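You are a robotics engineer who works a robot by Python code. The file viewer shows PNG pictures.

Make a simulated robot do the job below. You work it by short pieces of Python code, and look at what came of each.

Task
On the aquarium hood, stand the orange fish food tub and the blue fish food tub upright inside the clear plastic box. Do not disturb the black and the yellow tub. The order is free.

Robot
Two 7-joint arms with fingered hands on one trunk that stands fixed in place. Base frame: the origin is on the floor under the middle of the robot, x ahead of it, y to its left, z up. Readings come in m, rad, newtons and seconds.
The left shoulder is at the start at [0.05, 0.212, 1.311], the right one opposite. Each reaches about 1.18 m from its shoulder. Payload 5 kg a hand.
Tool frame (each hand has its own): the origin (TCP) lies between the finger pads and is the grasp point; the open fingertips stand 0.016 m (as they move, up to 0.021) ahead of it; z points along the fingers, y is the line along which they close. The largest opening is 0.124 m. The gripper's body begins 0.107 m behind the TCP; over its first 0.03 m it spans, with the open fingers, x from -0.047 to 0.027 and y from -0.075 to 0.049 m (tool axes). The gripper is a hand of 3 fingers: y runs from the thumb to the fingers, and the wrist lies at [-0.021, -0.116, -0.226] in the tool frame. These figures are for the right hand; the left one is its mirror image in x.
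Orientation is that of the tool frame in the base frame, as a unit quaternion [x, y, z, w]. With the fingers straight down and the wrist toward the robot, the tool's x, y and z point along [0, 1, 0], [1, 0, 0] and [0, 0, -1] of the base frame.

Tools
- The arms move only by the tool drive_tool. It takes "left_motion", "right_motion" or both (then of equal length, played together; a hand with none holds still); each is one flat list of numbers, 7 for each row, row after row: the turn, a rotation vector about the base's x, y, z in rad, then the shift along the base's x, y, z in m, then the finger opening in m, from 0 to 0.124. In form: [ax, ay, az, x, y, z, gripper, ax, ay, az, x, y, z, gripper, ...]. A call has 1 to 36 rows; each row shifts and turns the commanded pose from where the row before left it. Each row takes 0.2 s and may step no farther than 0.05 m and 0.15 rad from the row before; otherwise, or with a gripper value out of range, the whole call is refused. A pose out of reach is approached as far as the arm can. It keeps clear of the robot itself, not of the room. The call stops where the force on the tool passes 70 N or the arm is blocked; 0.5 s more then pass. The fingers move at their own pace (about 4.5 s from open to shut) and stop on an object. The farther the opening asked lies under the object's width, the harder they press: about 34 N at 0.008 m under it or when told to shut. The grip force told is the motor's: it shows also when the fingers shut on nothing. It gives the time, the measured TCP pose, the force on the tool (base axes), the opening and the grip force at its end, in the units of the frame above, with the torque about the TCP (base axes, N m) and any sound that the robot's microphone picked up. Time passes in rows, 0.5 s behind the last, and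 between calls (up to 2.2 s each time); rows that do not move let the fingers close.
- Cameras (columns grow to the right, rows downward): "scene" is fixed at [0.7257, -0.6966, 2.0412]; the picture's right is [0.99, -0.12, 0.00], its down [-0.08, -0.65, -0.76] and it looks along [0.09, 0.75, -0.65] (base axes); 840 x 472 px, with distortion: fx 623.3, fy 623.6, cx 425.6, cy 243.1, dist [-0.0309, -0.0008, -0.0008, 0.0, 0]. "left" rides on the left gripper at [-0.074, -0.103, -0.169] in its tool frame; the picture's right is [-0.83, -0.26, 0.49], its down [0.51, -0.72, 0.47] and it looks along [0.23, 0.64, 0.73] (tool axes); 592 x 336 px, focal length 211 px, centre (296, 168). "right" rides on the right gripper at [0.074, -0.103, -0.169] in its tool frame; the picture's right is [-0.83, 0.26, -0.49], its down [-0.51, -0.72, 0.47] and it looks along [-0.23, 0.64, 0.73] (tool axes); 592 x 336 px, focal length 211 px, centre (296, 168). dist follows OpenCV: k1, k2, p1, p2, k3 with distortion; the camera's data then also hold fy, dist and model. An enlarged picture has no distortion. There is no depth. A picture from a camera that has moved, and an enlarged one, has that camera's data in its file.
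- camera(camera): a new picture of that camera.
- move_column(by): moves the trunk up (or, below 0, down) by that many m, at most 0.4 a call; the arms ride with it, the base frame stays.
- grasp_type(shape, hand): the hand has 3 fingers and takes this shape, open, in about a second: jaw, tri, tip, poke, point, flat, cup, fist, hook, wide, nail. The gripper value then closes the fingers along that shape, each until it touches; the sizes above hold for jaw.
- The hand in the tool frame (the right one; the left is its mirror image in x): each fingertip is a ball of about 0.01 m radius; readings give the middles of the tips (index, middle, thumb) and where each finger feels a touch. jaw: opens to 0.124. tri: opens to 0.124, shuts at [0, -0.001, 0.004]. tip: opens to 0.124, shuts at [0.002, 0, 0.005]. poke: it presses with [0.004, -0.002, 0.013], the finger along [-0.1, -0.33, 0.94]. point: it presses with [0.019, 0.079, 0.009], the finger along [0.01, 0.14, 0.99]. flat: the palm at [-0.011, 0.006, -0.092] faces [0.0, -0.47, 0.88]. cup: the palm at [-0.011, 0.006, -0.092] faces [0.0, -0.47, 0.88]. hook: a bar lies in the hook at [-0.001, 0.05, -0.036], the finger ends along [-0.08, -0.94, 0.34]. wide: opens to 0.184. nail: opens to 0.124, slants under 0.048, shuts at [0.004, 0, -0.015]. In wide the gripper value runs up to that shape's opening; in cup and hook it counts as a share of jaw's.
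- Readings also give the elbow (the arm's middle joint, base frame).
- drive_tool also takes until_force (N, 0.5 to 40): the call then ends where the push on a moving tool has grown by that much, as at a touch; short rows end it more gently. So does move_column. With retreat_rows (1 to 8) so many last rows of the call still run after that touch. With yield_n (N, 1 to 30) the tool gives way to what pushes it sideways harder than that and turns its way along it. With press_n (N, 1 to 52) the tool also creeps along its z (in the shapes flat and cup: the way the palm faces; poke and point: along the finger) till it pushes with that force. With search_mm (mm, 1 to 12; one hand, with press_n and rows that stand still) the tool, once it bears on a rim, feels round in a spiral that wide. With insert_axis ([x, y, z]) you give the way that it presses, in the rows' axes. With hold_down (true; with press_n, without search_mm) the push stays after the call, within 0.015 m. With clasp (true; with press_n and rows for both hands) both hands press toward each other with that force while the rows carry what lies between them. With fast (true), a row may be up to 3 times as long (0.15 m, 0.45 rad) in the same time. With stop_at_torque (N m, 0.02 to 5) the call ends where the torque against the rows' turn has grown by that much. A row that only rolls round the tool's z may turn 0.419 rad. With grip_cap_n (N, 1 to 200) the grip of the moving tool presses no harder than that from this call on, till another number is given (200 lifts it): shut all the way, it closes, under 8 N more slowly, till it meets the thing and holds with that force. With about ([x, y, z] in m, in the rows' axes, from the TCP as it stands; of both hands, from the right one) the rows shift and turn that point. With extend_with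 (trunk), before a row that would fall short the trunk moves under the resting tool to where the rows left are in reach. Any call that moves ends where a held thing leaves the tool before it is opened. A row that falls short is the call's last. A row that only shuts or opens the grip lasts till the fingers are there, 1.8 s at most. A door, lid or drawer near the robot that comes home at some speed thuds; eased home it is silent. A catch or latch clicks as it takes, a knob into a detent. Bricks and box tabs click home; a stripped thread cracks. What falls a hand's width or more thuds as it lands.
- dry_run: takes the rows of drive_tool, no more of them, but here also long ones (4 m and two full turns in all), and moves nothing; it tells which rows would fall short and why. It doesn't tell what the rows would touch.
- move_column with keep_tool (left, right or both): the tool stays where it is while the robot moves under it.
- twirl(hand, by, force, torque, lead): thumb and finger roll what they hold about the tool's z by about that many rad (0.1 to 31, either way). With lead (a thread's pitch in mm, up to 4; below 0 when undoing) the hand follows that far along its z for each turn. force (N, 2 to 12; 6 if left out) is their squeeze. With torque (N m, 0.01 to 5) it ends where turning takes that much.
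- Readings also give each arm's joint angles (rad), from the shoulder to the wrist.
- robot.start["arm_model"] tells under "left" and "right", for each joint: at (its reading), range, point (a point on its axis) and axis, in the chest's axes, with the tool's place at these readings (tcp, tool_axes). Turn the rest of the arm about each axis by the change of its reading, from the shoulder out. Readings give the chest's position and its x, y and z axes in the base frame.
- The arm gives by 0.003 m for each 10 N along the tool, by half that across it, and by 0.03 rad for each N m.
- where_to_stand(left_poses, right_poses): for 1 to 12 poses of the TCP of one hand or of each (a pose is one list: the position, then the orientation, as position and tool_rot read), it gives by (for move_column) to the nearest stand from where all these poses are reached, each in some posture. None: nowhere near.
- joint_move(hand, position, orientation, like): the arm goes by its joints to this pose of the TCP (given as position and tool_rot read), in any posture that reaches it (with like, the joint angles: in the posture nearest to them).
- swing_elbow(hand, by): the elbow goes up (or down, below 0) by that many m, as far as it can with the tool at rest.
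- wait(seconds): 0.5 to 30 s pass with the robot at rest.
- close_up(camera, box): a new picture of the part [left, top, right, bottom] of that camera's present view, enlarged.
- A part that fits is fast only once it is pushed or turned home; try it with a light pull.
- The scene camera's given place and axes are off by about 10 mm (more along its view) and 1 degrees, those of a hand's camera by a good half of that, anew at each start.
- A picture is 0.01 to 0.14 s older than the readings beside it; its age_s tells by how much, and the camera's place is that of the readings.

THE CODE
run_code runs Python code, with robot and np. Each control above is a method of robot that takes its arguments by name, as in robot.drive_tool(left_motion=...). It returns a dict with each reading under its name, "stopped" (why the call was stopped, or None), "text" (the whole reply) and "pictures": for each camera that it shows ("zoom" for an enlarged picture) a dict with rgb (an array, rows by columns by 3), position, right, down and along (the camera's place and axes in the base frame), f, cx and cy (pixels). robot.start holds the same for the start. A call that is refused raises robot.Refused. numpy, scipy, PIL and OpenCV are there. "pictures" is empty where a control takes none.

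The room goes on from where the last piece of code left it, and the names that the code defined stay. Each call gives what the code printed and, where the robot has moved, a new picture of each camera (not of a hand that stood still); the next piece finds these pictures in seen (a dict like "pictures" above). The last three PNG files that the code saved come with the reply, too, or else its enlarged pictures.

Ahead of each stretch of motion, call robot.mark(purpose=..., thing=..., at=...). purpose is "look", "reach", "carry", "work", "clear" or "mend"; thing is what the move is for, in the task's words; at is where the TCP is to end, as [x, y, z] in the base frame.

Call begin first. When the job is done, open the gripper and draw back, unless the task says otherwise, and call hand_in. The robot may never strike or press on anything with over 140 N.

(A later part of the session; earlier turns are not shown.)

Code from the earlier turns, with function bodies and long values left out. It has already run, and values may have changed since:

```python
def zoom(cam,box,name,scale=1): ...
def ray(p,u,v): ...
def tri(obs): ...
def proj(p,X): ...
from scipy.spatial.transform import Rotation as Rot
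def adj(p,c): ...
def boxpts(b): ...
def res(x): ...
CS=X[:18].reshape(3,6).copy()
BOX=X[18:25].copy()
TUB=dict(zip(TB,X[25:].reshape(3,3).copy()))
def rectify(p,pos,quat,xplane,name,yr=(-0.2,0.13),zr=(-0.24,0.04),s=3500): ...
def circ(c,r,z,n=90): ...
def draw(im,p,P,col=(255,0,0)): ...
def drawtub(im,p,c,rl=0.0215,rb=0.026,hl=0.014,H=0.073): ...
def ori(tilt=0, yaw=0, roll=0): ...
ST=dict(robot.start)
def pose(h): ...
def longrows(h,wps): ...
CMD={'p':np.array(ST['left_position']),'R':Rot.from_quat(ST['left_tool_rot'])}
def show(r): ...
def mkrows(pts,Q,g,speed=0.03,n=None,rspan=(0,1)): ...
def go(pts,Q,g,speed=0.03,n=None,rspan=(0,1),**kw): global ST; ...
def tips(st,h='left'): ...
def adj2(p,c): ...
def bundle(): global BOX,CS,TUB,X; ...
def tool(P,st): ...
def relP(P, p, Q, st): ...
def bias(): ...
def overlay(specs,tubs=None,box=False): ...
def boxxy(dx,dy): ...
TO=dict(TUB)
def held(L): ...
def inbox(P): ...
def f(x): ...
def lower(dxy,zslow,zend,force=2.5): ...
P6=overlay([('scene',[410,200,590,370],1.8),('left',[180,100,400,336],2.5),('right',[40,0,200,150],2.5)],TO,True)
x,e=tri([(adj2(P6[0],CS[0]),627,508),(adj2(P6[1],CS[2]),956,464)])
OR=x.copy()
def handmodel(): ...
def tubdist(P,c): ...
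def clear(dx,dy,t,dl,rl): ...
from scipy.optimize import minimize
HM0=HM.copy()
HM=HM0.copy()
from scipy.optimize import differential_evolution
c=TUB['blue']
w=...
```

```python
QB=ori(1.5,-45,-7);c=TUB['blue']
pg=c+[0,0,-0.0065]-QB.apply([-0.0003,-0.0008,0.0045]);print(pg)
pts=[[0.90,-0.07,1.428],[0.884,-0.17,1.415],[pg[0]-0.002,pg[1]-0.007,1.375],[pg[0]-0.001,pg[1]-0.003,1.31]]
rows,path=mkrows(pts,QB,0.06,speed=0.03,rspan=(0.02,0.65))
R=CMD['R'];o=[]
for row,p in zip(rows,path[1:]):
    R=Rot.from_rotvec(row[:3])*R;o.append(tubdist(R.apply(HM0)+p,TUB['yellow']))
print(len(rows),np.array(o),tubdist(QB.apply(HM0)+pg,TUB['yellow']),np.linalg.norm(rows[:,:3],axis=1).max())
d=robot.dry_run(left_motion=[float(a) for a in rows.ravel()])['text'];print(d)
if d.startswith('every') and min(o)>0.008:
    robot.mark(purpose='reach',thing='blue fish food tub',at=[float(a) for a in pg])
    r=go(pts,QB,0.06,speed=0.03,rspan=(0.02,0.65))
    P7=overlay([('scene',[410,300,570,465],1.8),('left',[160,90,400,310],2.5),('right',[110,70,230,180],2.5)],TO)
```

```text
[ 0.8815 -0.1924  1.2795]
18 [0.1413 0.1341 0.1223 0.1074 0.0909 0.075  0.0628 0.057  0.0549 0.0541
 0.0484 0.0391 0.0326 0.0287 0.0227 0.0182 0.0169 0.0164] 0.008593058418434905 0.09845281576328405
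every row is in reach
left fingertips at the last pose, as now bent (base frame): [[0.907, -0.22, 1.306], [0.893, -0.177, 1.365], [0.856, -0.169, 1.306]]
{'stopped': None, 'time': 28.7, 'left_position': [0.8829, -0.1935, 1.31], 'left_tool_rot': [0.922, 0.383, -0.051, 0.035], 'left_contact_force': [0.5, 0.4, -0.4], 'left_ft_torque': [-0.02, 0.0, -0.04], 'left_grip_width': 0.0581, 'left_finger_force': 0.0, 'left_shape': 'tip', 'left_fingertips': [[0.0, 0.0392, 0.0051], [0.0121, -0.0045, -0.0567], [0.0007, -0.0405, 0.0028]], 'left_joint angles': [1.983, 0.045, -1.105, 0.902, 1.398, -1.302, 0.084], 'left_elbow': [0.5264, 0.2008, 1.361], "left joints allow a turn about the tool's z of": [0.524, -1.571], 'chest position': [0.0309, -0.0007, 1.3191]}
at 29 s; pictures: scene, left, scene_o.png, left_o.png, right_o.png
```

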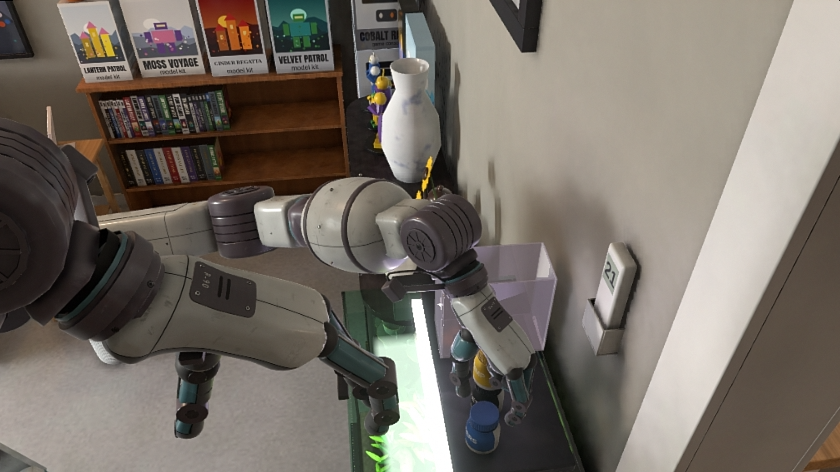

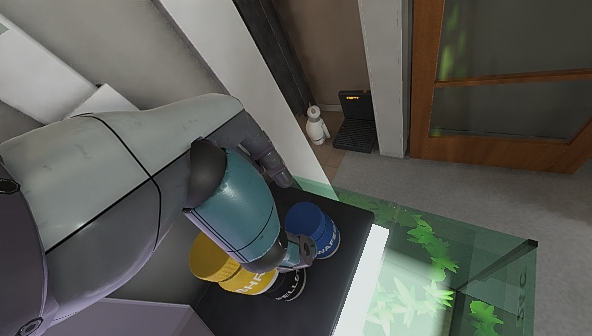

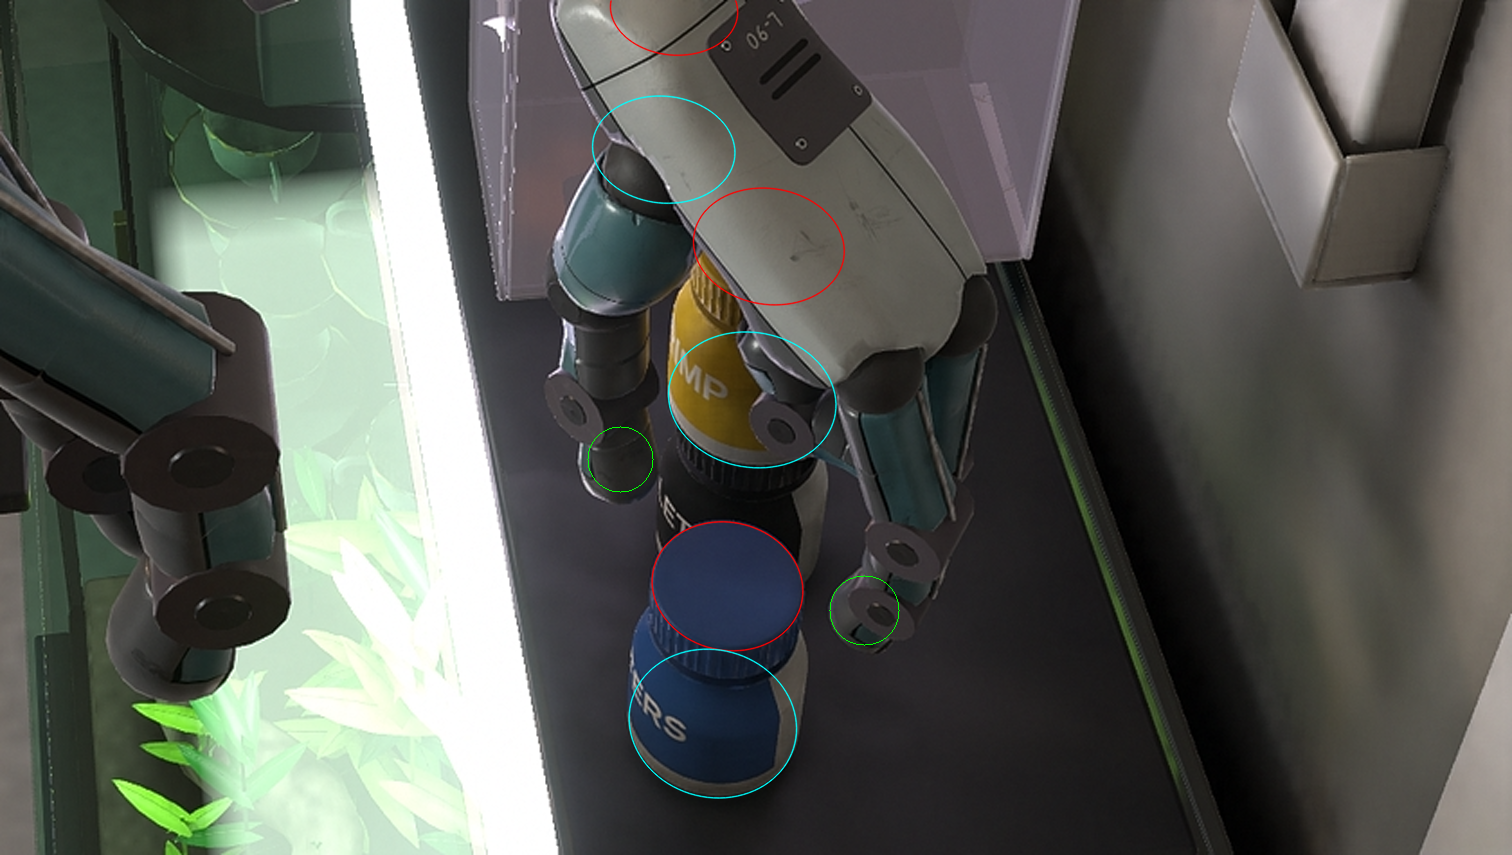

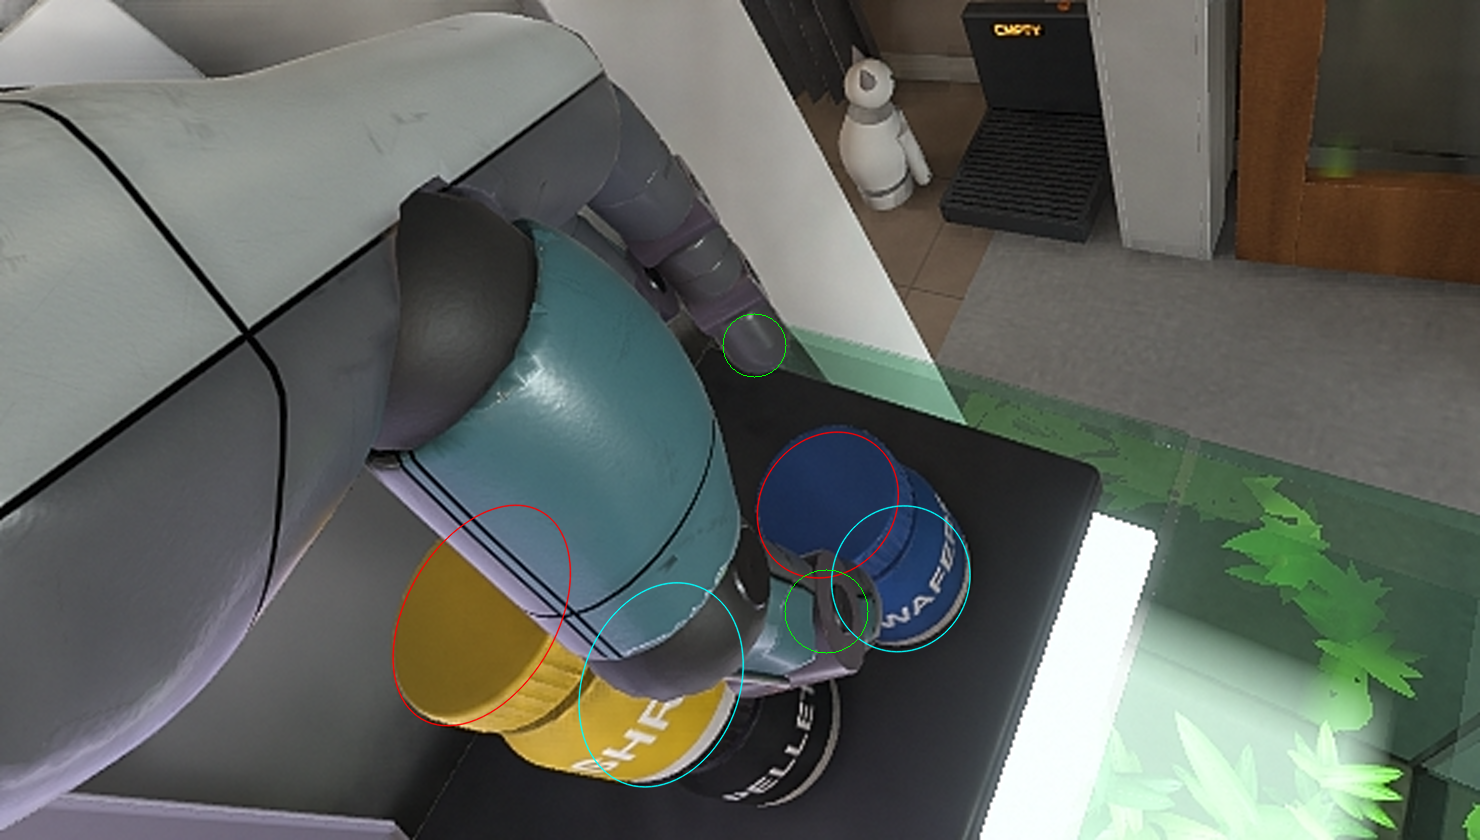

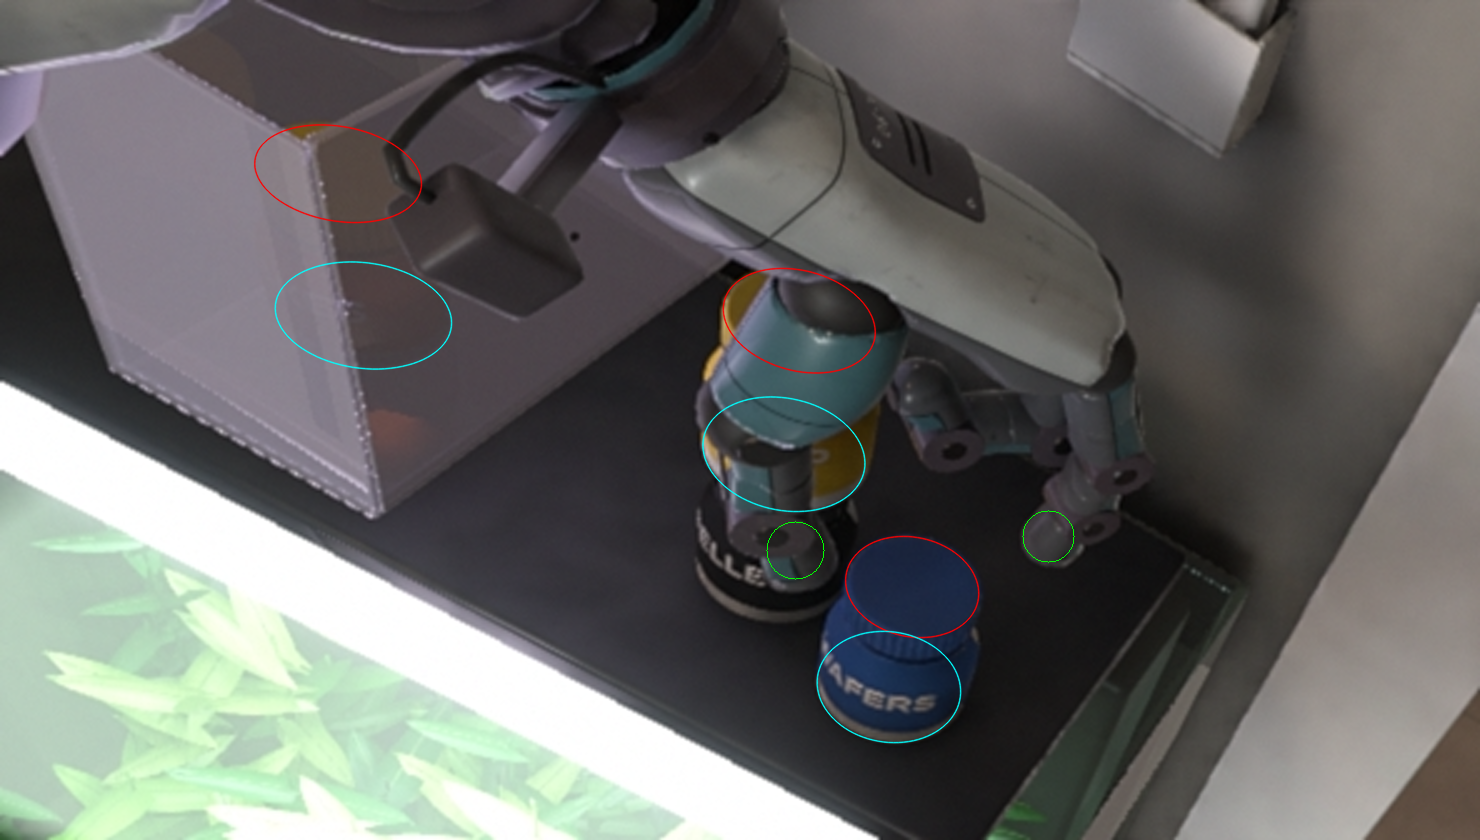

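```python
print(bias());CMD['p']=CMD['p']+np.array([0.0017,0.0016,0.0003])
r=go([pg+[0,-0.0005,0]],QB,0.06,n=5)
print(tips(ST),tool(TUB['blue']-[0,0,0.0065],ST))
P8=overlay([('scene',[410,300,570,465],1.8),('left',[160,90,400,310],2.5),('right',[110,70,230,180],2.5)],TO)
```

```text
[0.0024 0.0019 0.    ]
{'stopped': None, 'time': 29.9, 'left_position': [0.882, -0.1919, 1.2798], 'left_tool_rot': [0.922, 0.383, -0.051, 0.035], 'left_contact_force': [0.1, -0.5, 0.5], 'left_ft_torque': [-0.04, 0.01, 0.0], 'left_grip_width': 0.0581, 'left_finger_force': 0.0, 'left_shape': 'tip', 'left_fingertips': [[0.0, 0.0392, 0.0051], [0.0121, -0.0045, -0.0567], [0.0007, -0.0405, 0.0028]], 'left_joint angles': [1.953, 0.072, -1.136, 0.951, 1.398, -1.267, 0.103], 'left_elbow': [0.5271, 0.2144, 1.3446], "left joints allow a turn about the tool's z of": [0.698, -1.745], 'chest position': [0.0309, 0.0001, 1.3175]}
[[ 0.9095 -0.22    1.2757]
 [ 0.8911 -0.1744  1.3345]
 [ 0.8536 -0.1632  1.2759]] [-0.001  -0.0008  0.0049]
at 30 s; pictures: scene, left, scene_o.png, left_o.png, right_o.png
```

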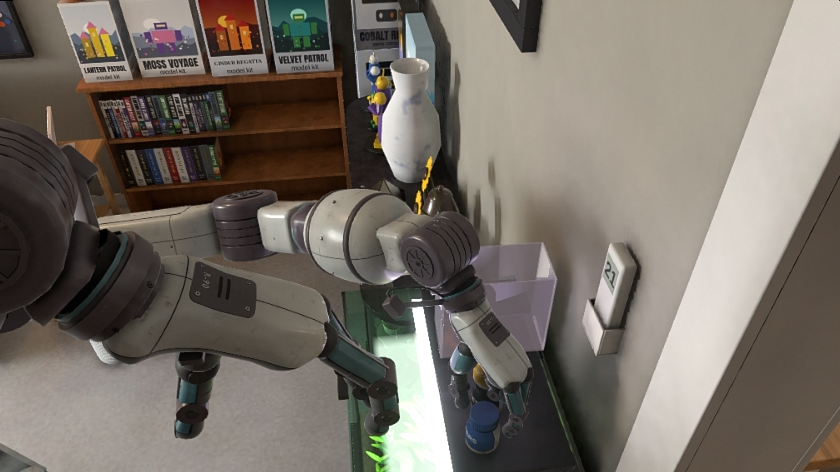

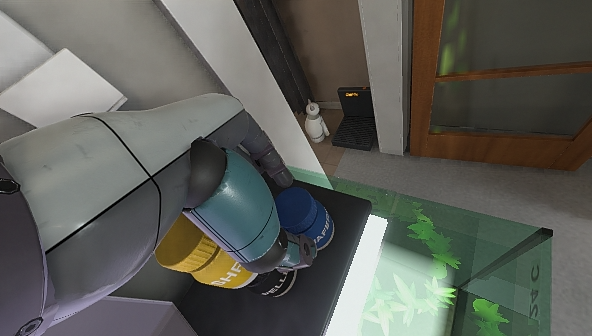

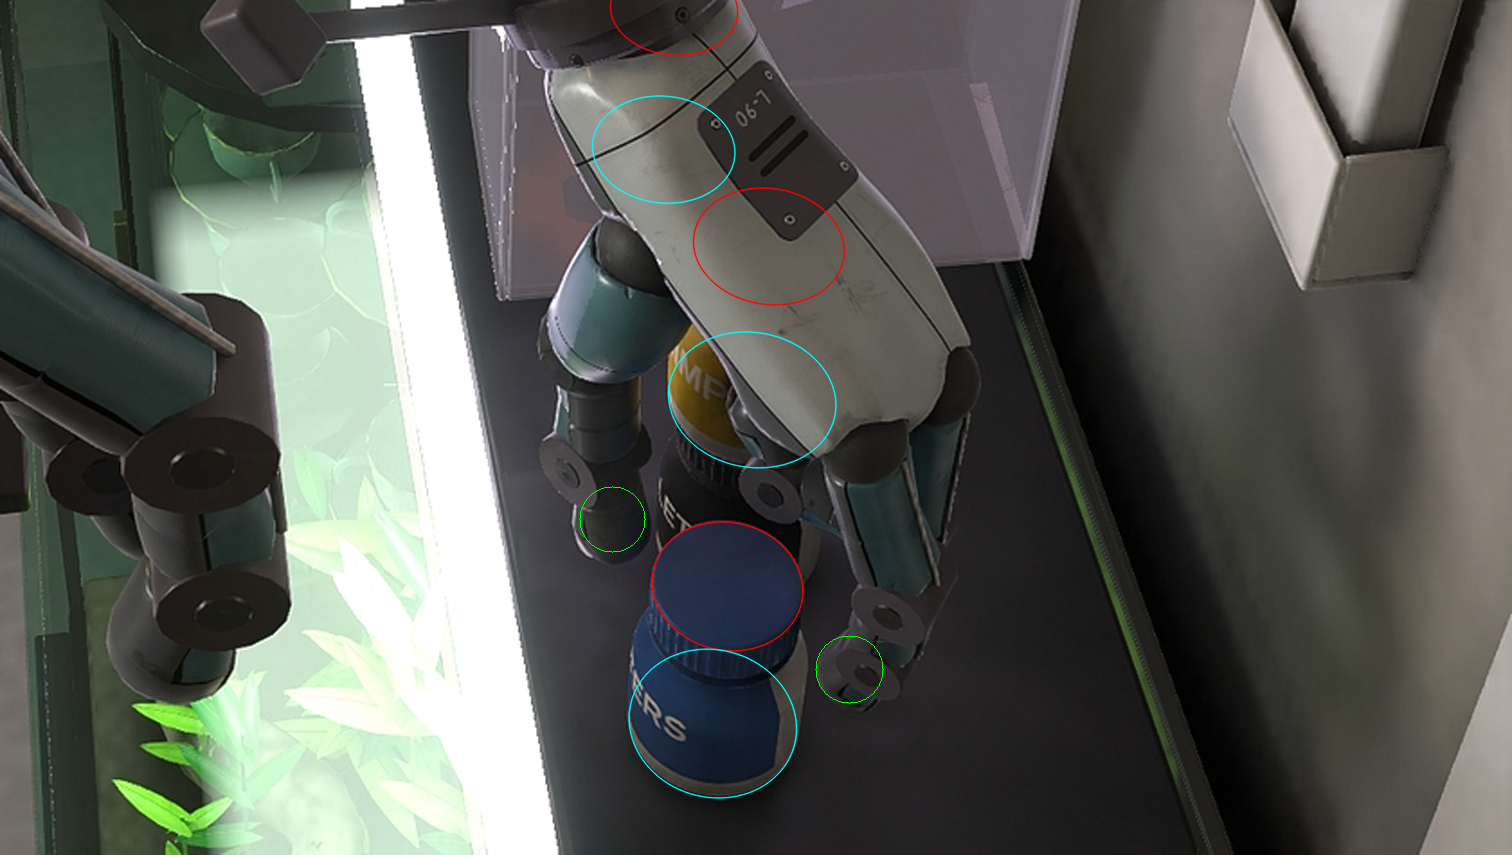

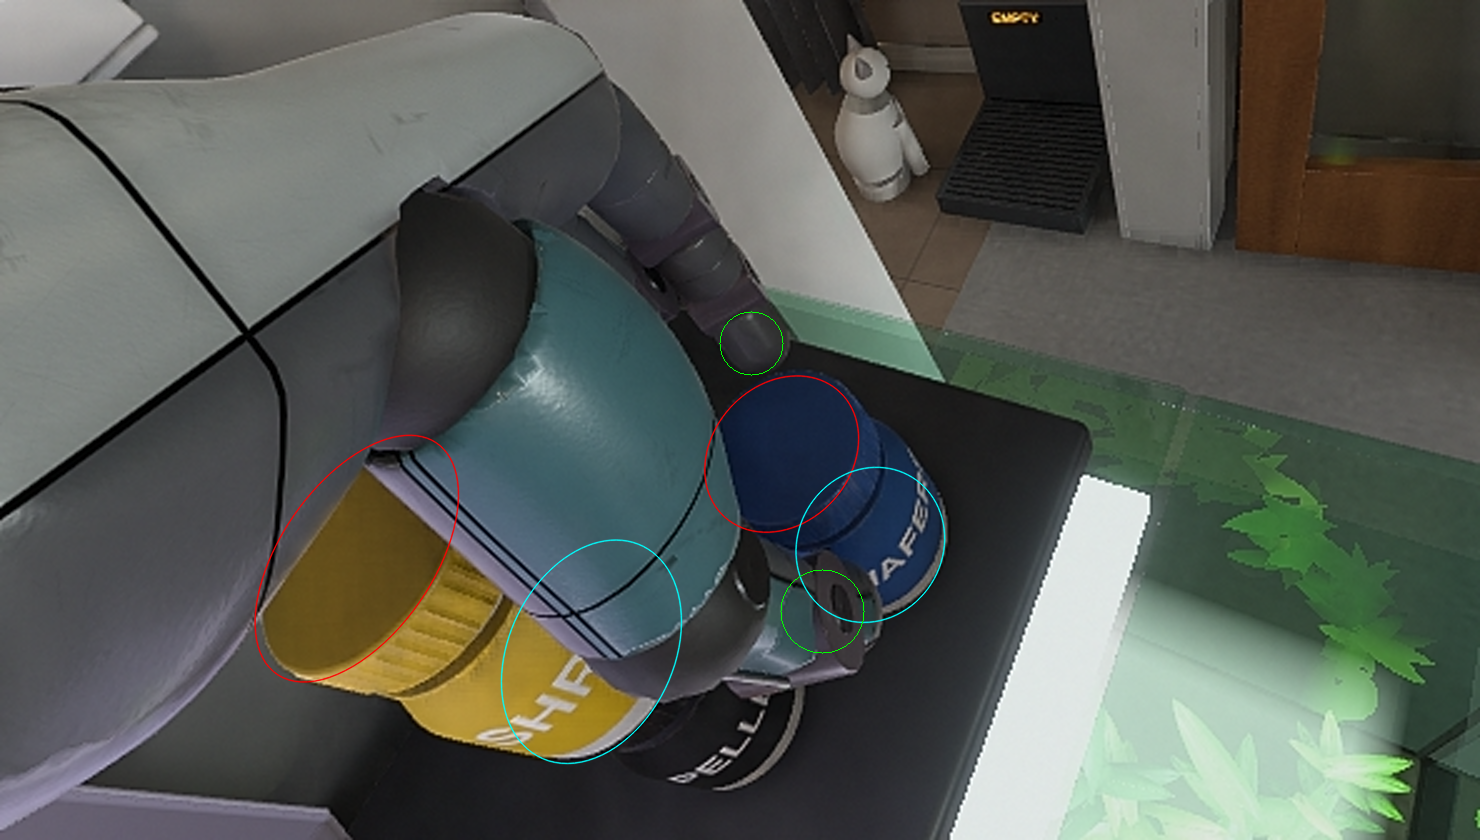

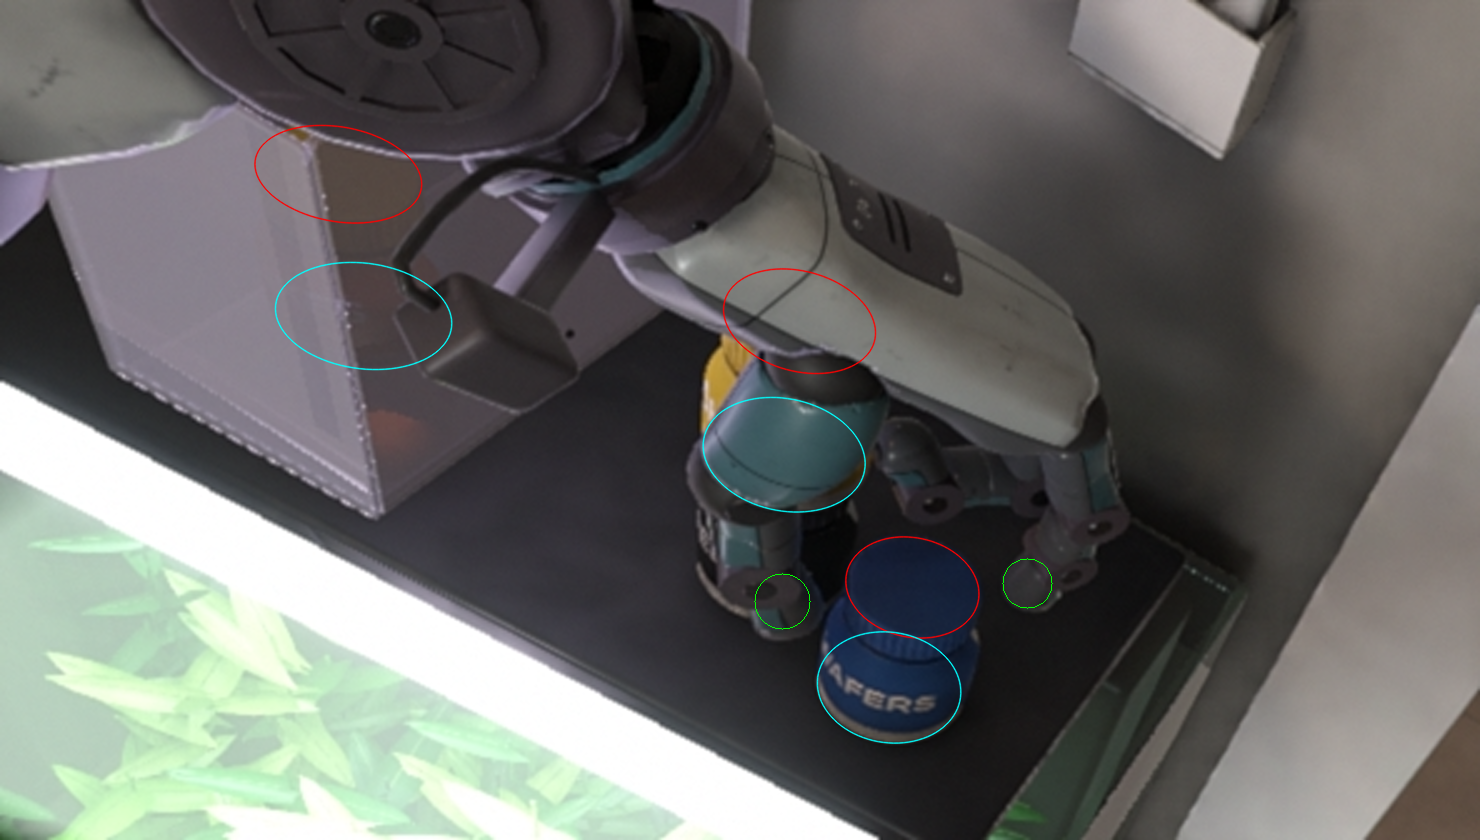

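```python
r=go([CMD['p']+[-0.0003,-0.0004,0]],QB,0.0,n=5,grip_cap_n=10)
LB=tool(TUB['blue'],ST);print(LB)
if ST['left_finger_force']>7 and 0.033<ST['left_grip_width']<0.044:
    robot.mark(purpose='carry',thing='blue fish food tub',at=[*map(float,boxxy(0.026,-0.014)),1.283])
    r=go([CMD['p']+[-0.001,-0.004,0.03]],QB,0.0,n=4)
TO['blue']=held(LB)
P9=overlay([('scene',[410,300,570,465],1.8),('left',[160,90,400,310],2.5),('right',[110,70,230,180],2.5)],TO)
```

```text
{'stopped': None, 'time': 32.3, 'left_position': [0.8813, -0.1926, 1.2801], 'left_tool_rot': [0.922, 0.383, -0.051, 0.035], 'left_contact_force': [-1.1, 0.1, 0.7], 'left_ft_torque': [0.03, 0.08, -0.03], 'left_grip_width': 0.0359, 'left_finger_force': 10.3, 'left_shape': 'tip', 'left_fingertips': [[-0.0022, 0.0273, 0.006], [0.0121, -0.0041, -0.0705], [0.0005, -0.0296, 0.004]], 'left_touch': [[-0.0001, 0.0197, 0.0044], None, [-0.0011, -0.0218, 0.0043]], 'left_joint angles': [1.953, 0.07, -1.136, 0.949, 1.398, -1.267, 0.103], 'left_elbow': [0.5276, 0.2116, 1.3437], "left joints allow a turn about the tool's z of": [0.698, -1.745], 'chest position': [0.0307, 0.0003, 1.3176]}
[-0.0007 -0.0006 -0.0014]
{'stopped': None, 'time': 33.5, 'left_position': [0.8802, -0.1975, 1.3096], 'left_tool_rot': [0.922, 0.383, -0.051, 0.035], 'left_contact_force': [0.1, -0.5, -0.4], 'left_ft_torque': [-0.01, -0.01, -0.01], 'left_grip_width': 0.0358, 'left_finger_force': 10.1, 'left_shape': 'tip', 'left_fingertips': [[-0.0022, 0.0273, 0.006], [0.0121, -0.0041, -0.0705], [0.0005, -0.0296, 0.004]], 'left_touch': [[-0.0014, 0.0197, 0.0047], None, [-0.0007, -0.022, 0.0042]], 'left_joint angles': [1.99, 0.045, -1.117, 0.908, 1.405, -1.297, 0.093], 'left_elbow': [0.5264, 0.2035, 1.3621], "left joints allow a turn about the tool's z of": [0.698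, -1.571], 'chest position': [0.0308, 0.0002, 1.3176]}
at 34 s; pictures: scene, left, scene_o.png, left_o.png, right_o.png
```

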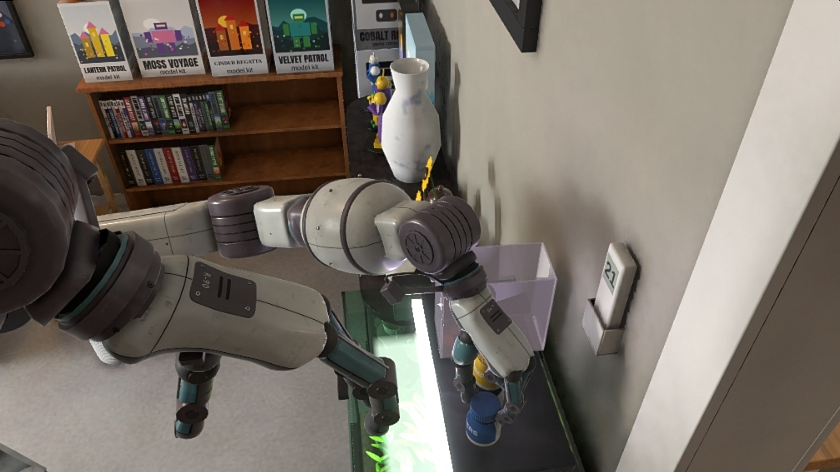

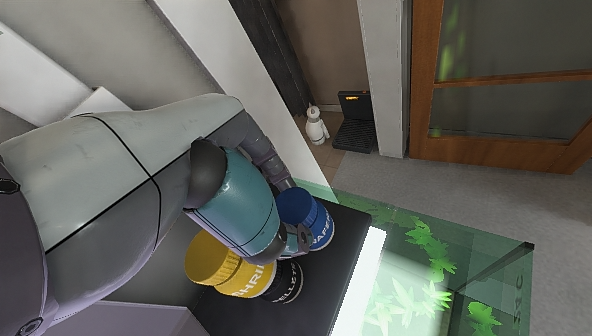

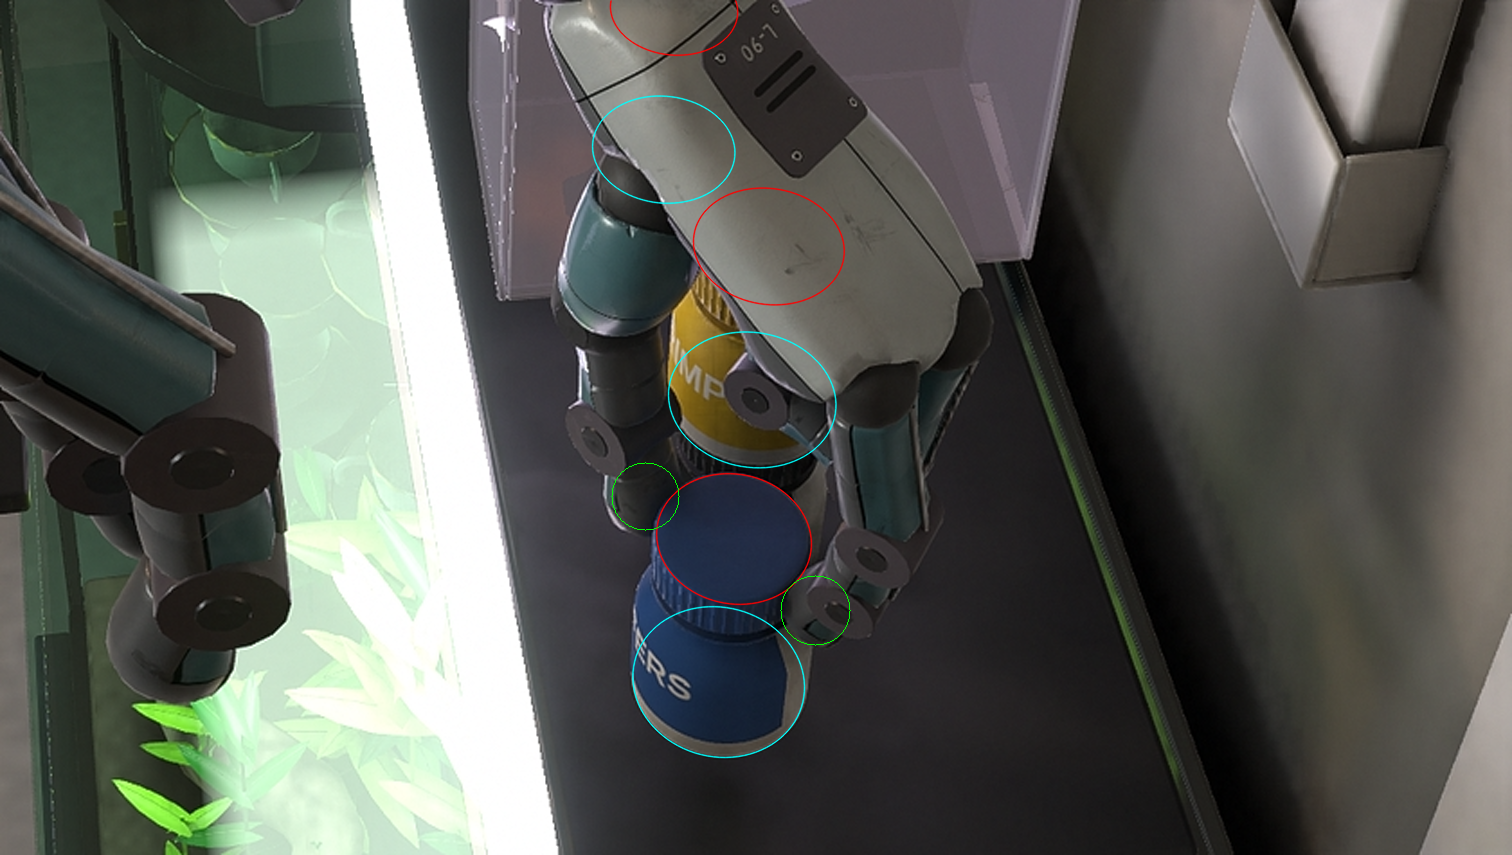

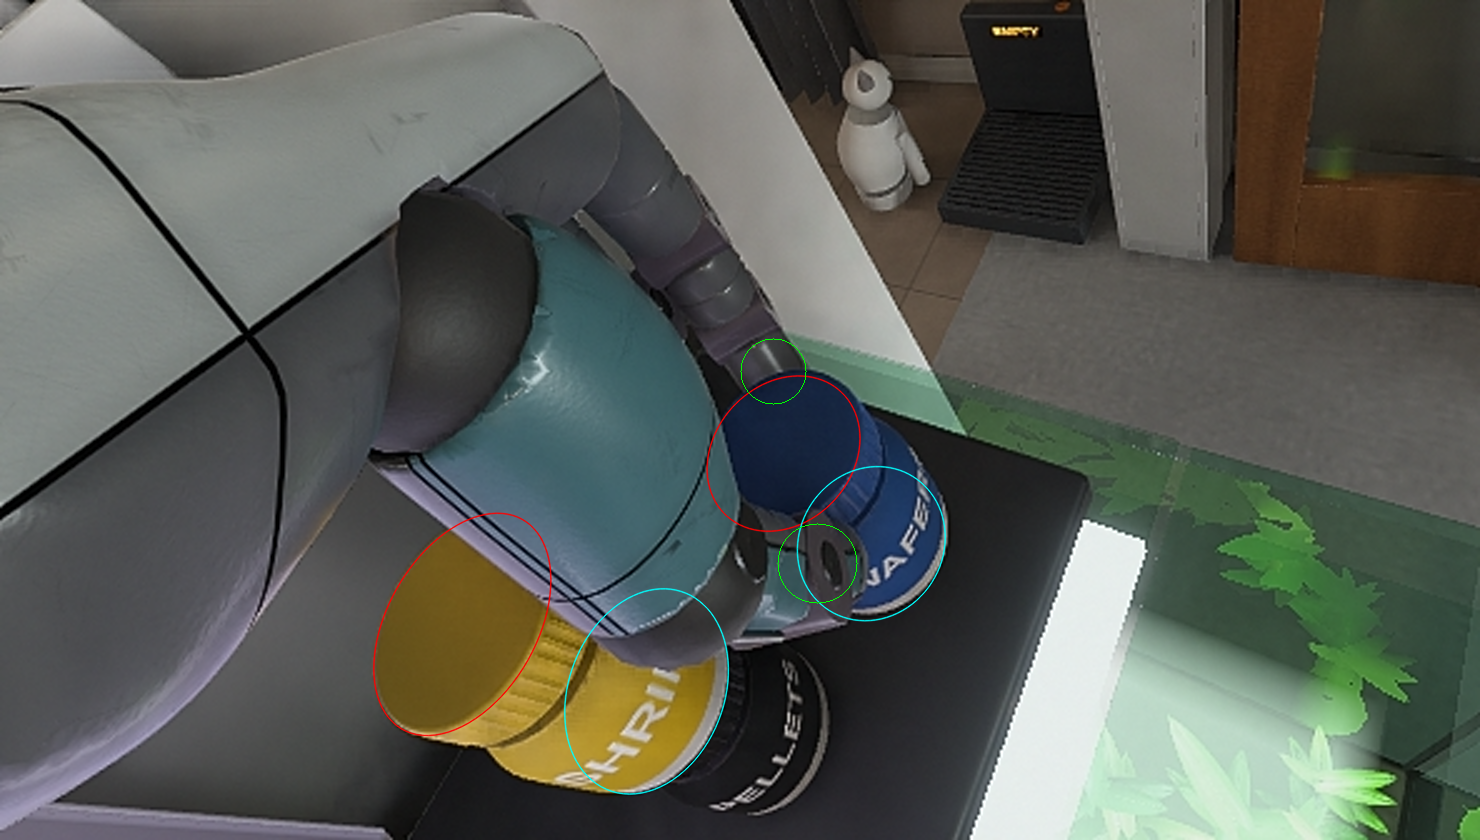

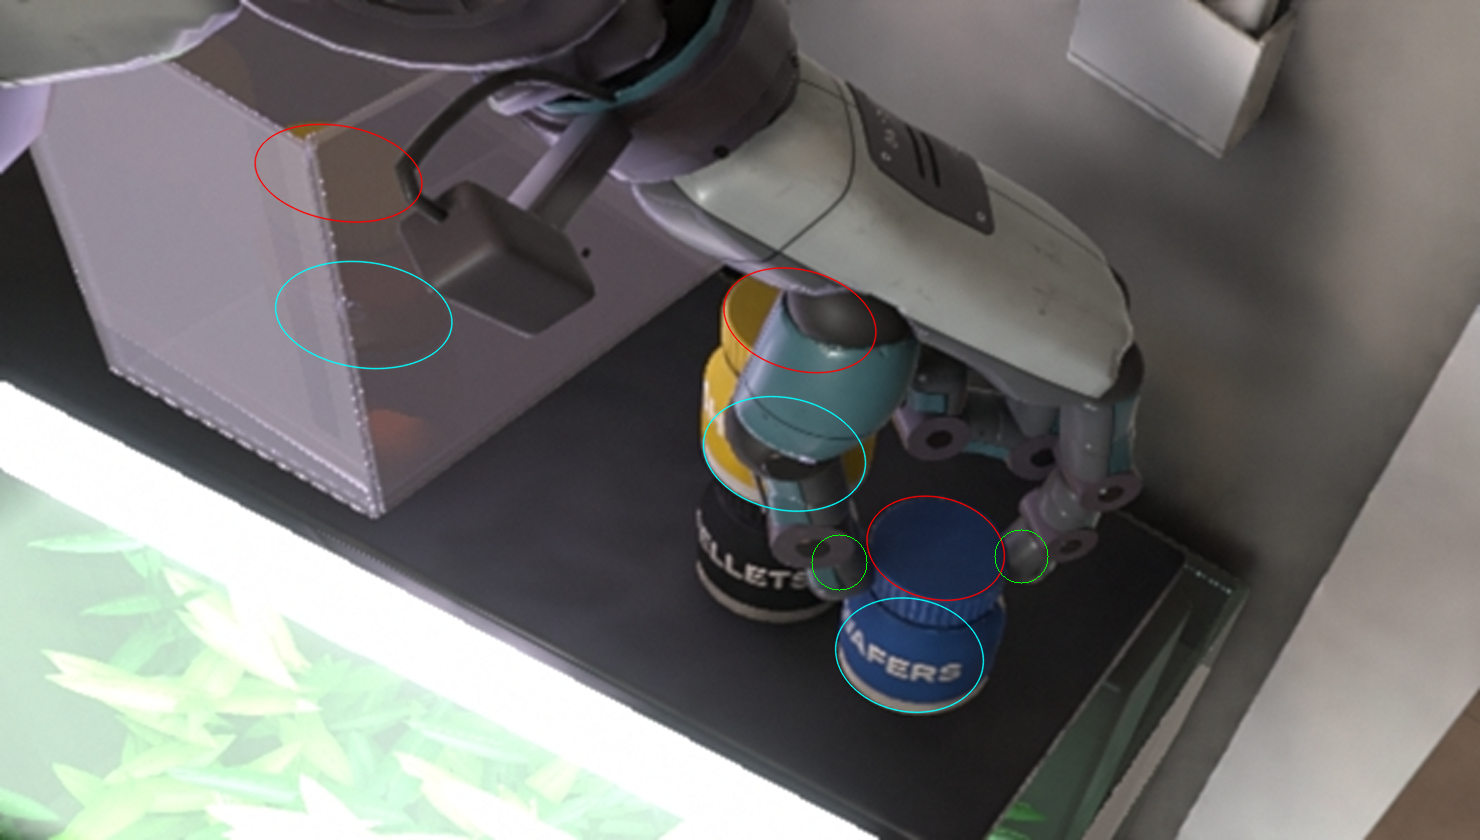

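```python
QP2=ori(1.5,np.degrees(BOX[2])+6,-7)
xy=boxxy(0.025,-0.0135);p=CMD['p']
pts=[[p[0]-0.001,p[1]-0.002,1.38],[p[0]-0.001,p[1]-0.002,1.435],[p[0]+0.008,p[1]+0.025,1.465],[0.925,-0.09,1.478],[xy[0]-0.01,xy[1]-0.024,1.478],[xy[0],xy[1],1.462]]
rows,path=mkrows(pts,QP2,0,speed=0.03,rspan=(0.25,0.93))
d=robot.dry_run(left_motion=[float(a) for a in rows.ravel()])['text'];print(d)
if d.startswith('every'):
    r=go(pts,QP2,0.0,speed=0.03,rspan=(0.25,0.93))
    TO['blue']=held(LB);print(inbox(ST['left_position']),inbox(held(LB)),bias())
    P10=overlay([('scene',[410,200,590,370],1.8),('left',[180,100,400,336],2.5),('right',[40,0,200,150],2.5)],TO,True)
```

```text
every row is in reach
left fingertips at the last pose, as now bent (base frame): [[0.986, -0.003, 1.458], [0.952, 0.019, 1.529], [0.929, -0.005, 1.457]]
{'stopped': None, 'time': 37.7, 'left_position': [0.9581, -0.0034, 1.4603], 'left_tool_rot': [0.68, 0.73, -0.031, 0.054], 'left_contact_force': [-0.3, 0.1, -0.7], 'left_ft_torque': [-0.05, 0.01, -0.02], 'left_grip_width': 0.035, 'left_finger_force': 10.4, 'left_shape': 'tip', 'left_fingertips': [[-0.0009, 0.0267, 0.0056], [0.0128, -0.0032, -0.0712], [-0.0002, -0.0302, 0.0036]], 'left_touch': [[-0.0014, 0.0194, 0.0043], None, [-0.0023, -0.0214, 0.0041]], 'left_joint angles': [2.264, 0.145, -1.323, 0.74, 1.25, -1.431, 0.7], 'left_elbow': [0.4968, 0.2467, 1.4829], "left joints allow a turn about the tool's z of": [0.873, -0.698], 'chest position': [0.0301, -0.0008, 1.3188]}
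[ 0.0245 -0.0149  1.4603] [ 0.0239 -0.0155  1.4617] [-0.0005 -0.0013 -0.0017]
at 38 s; pictures: scene, left, scene_o.png, left_o.png, right_o.png
```

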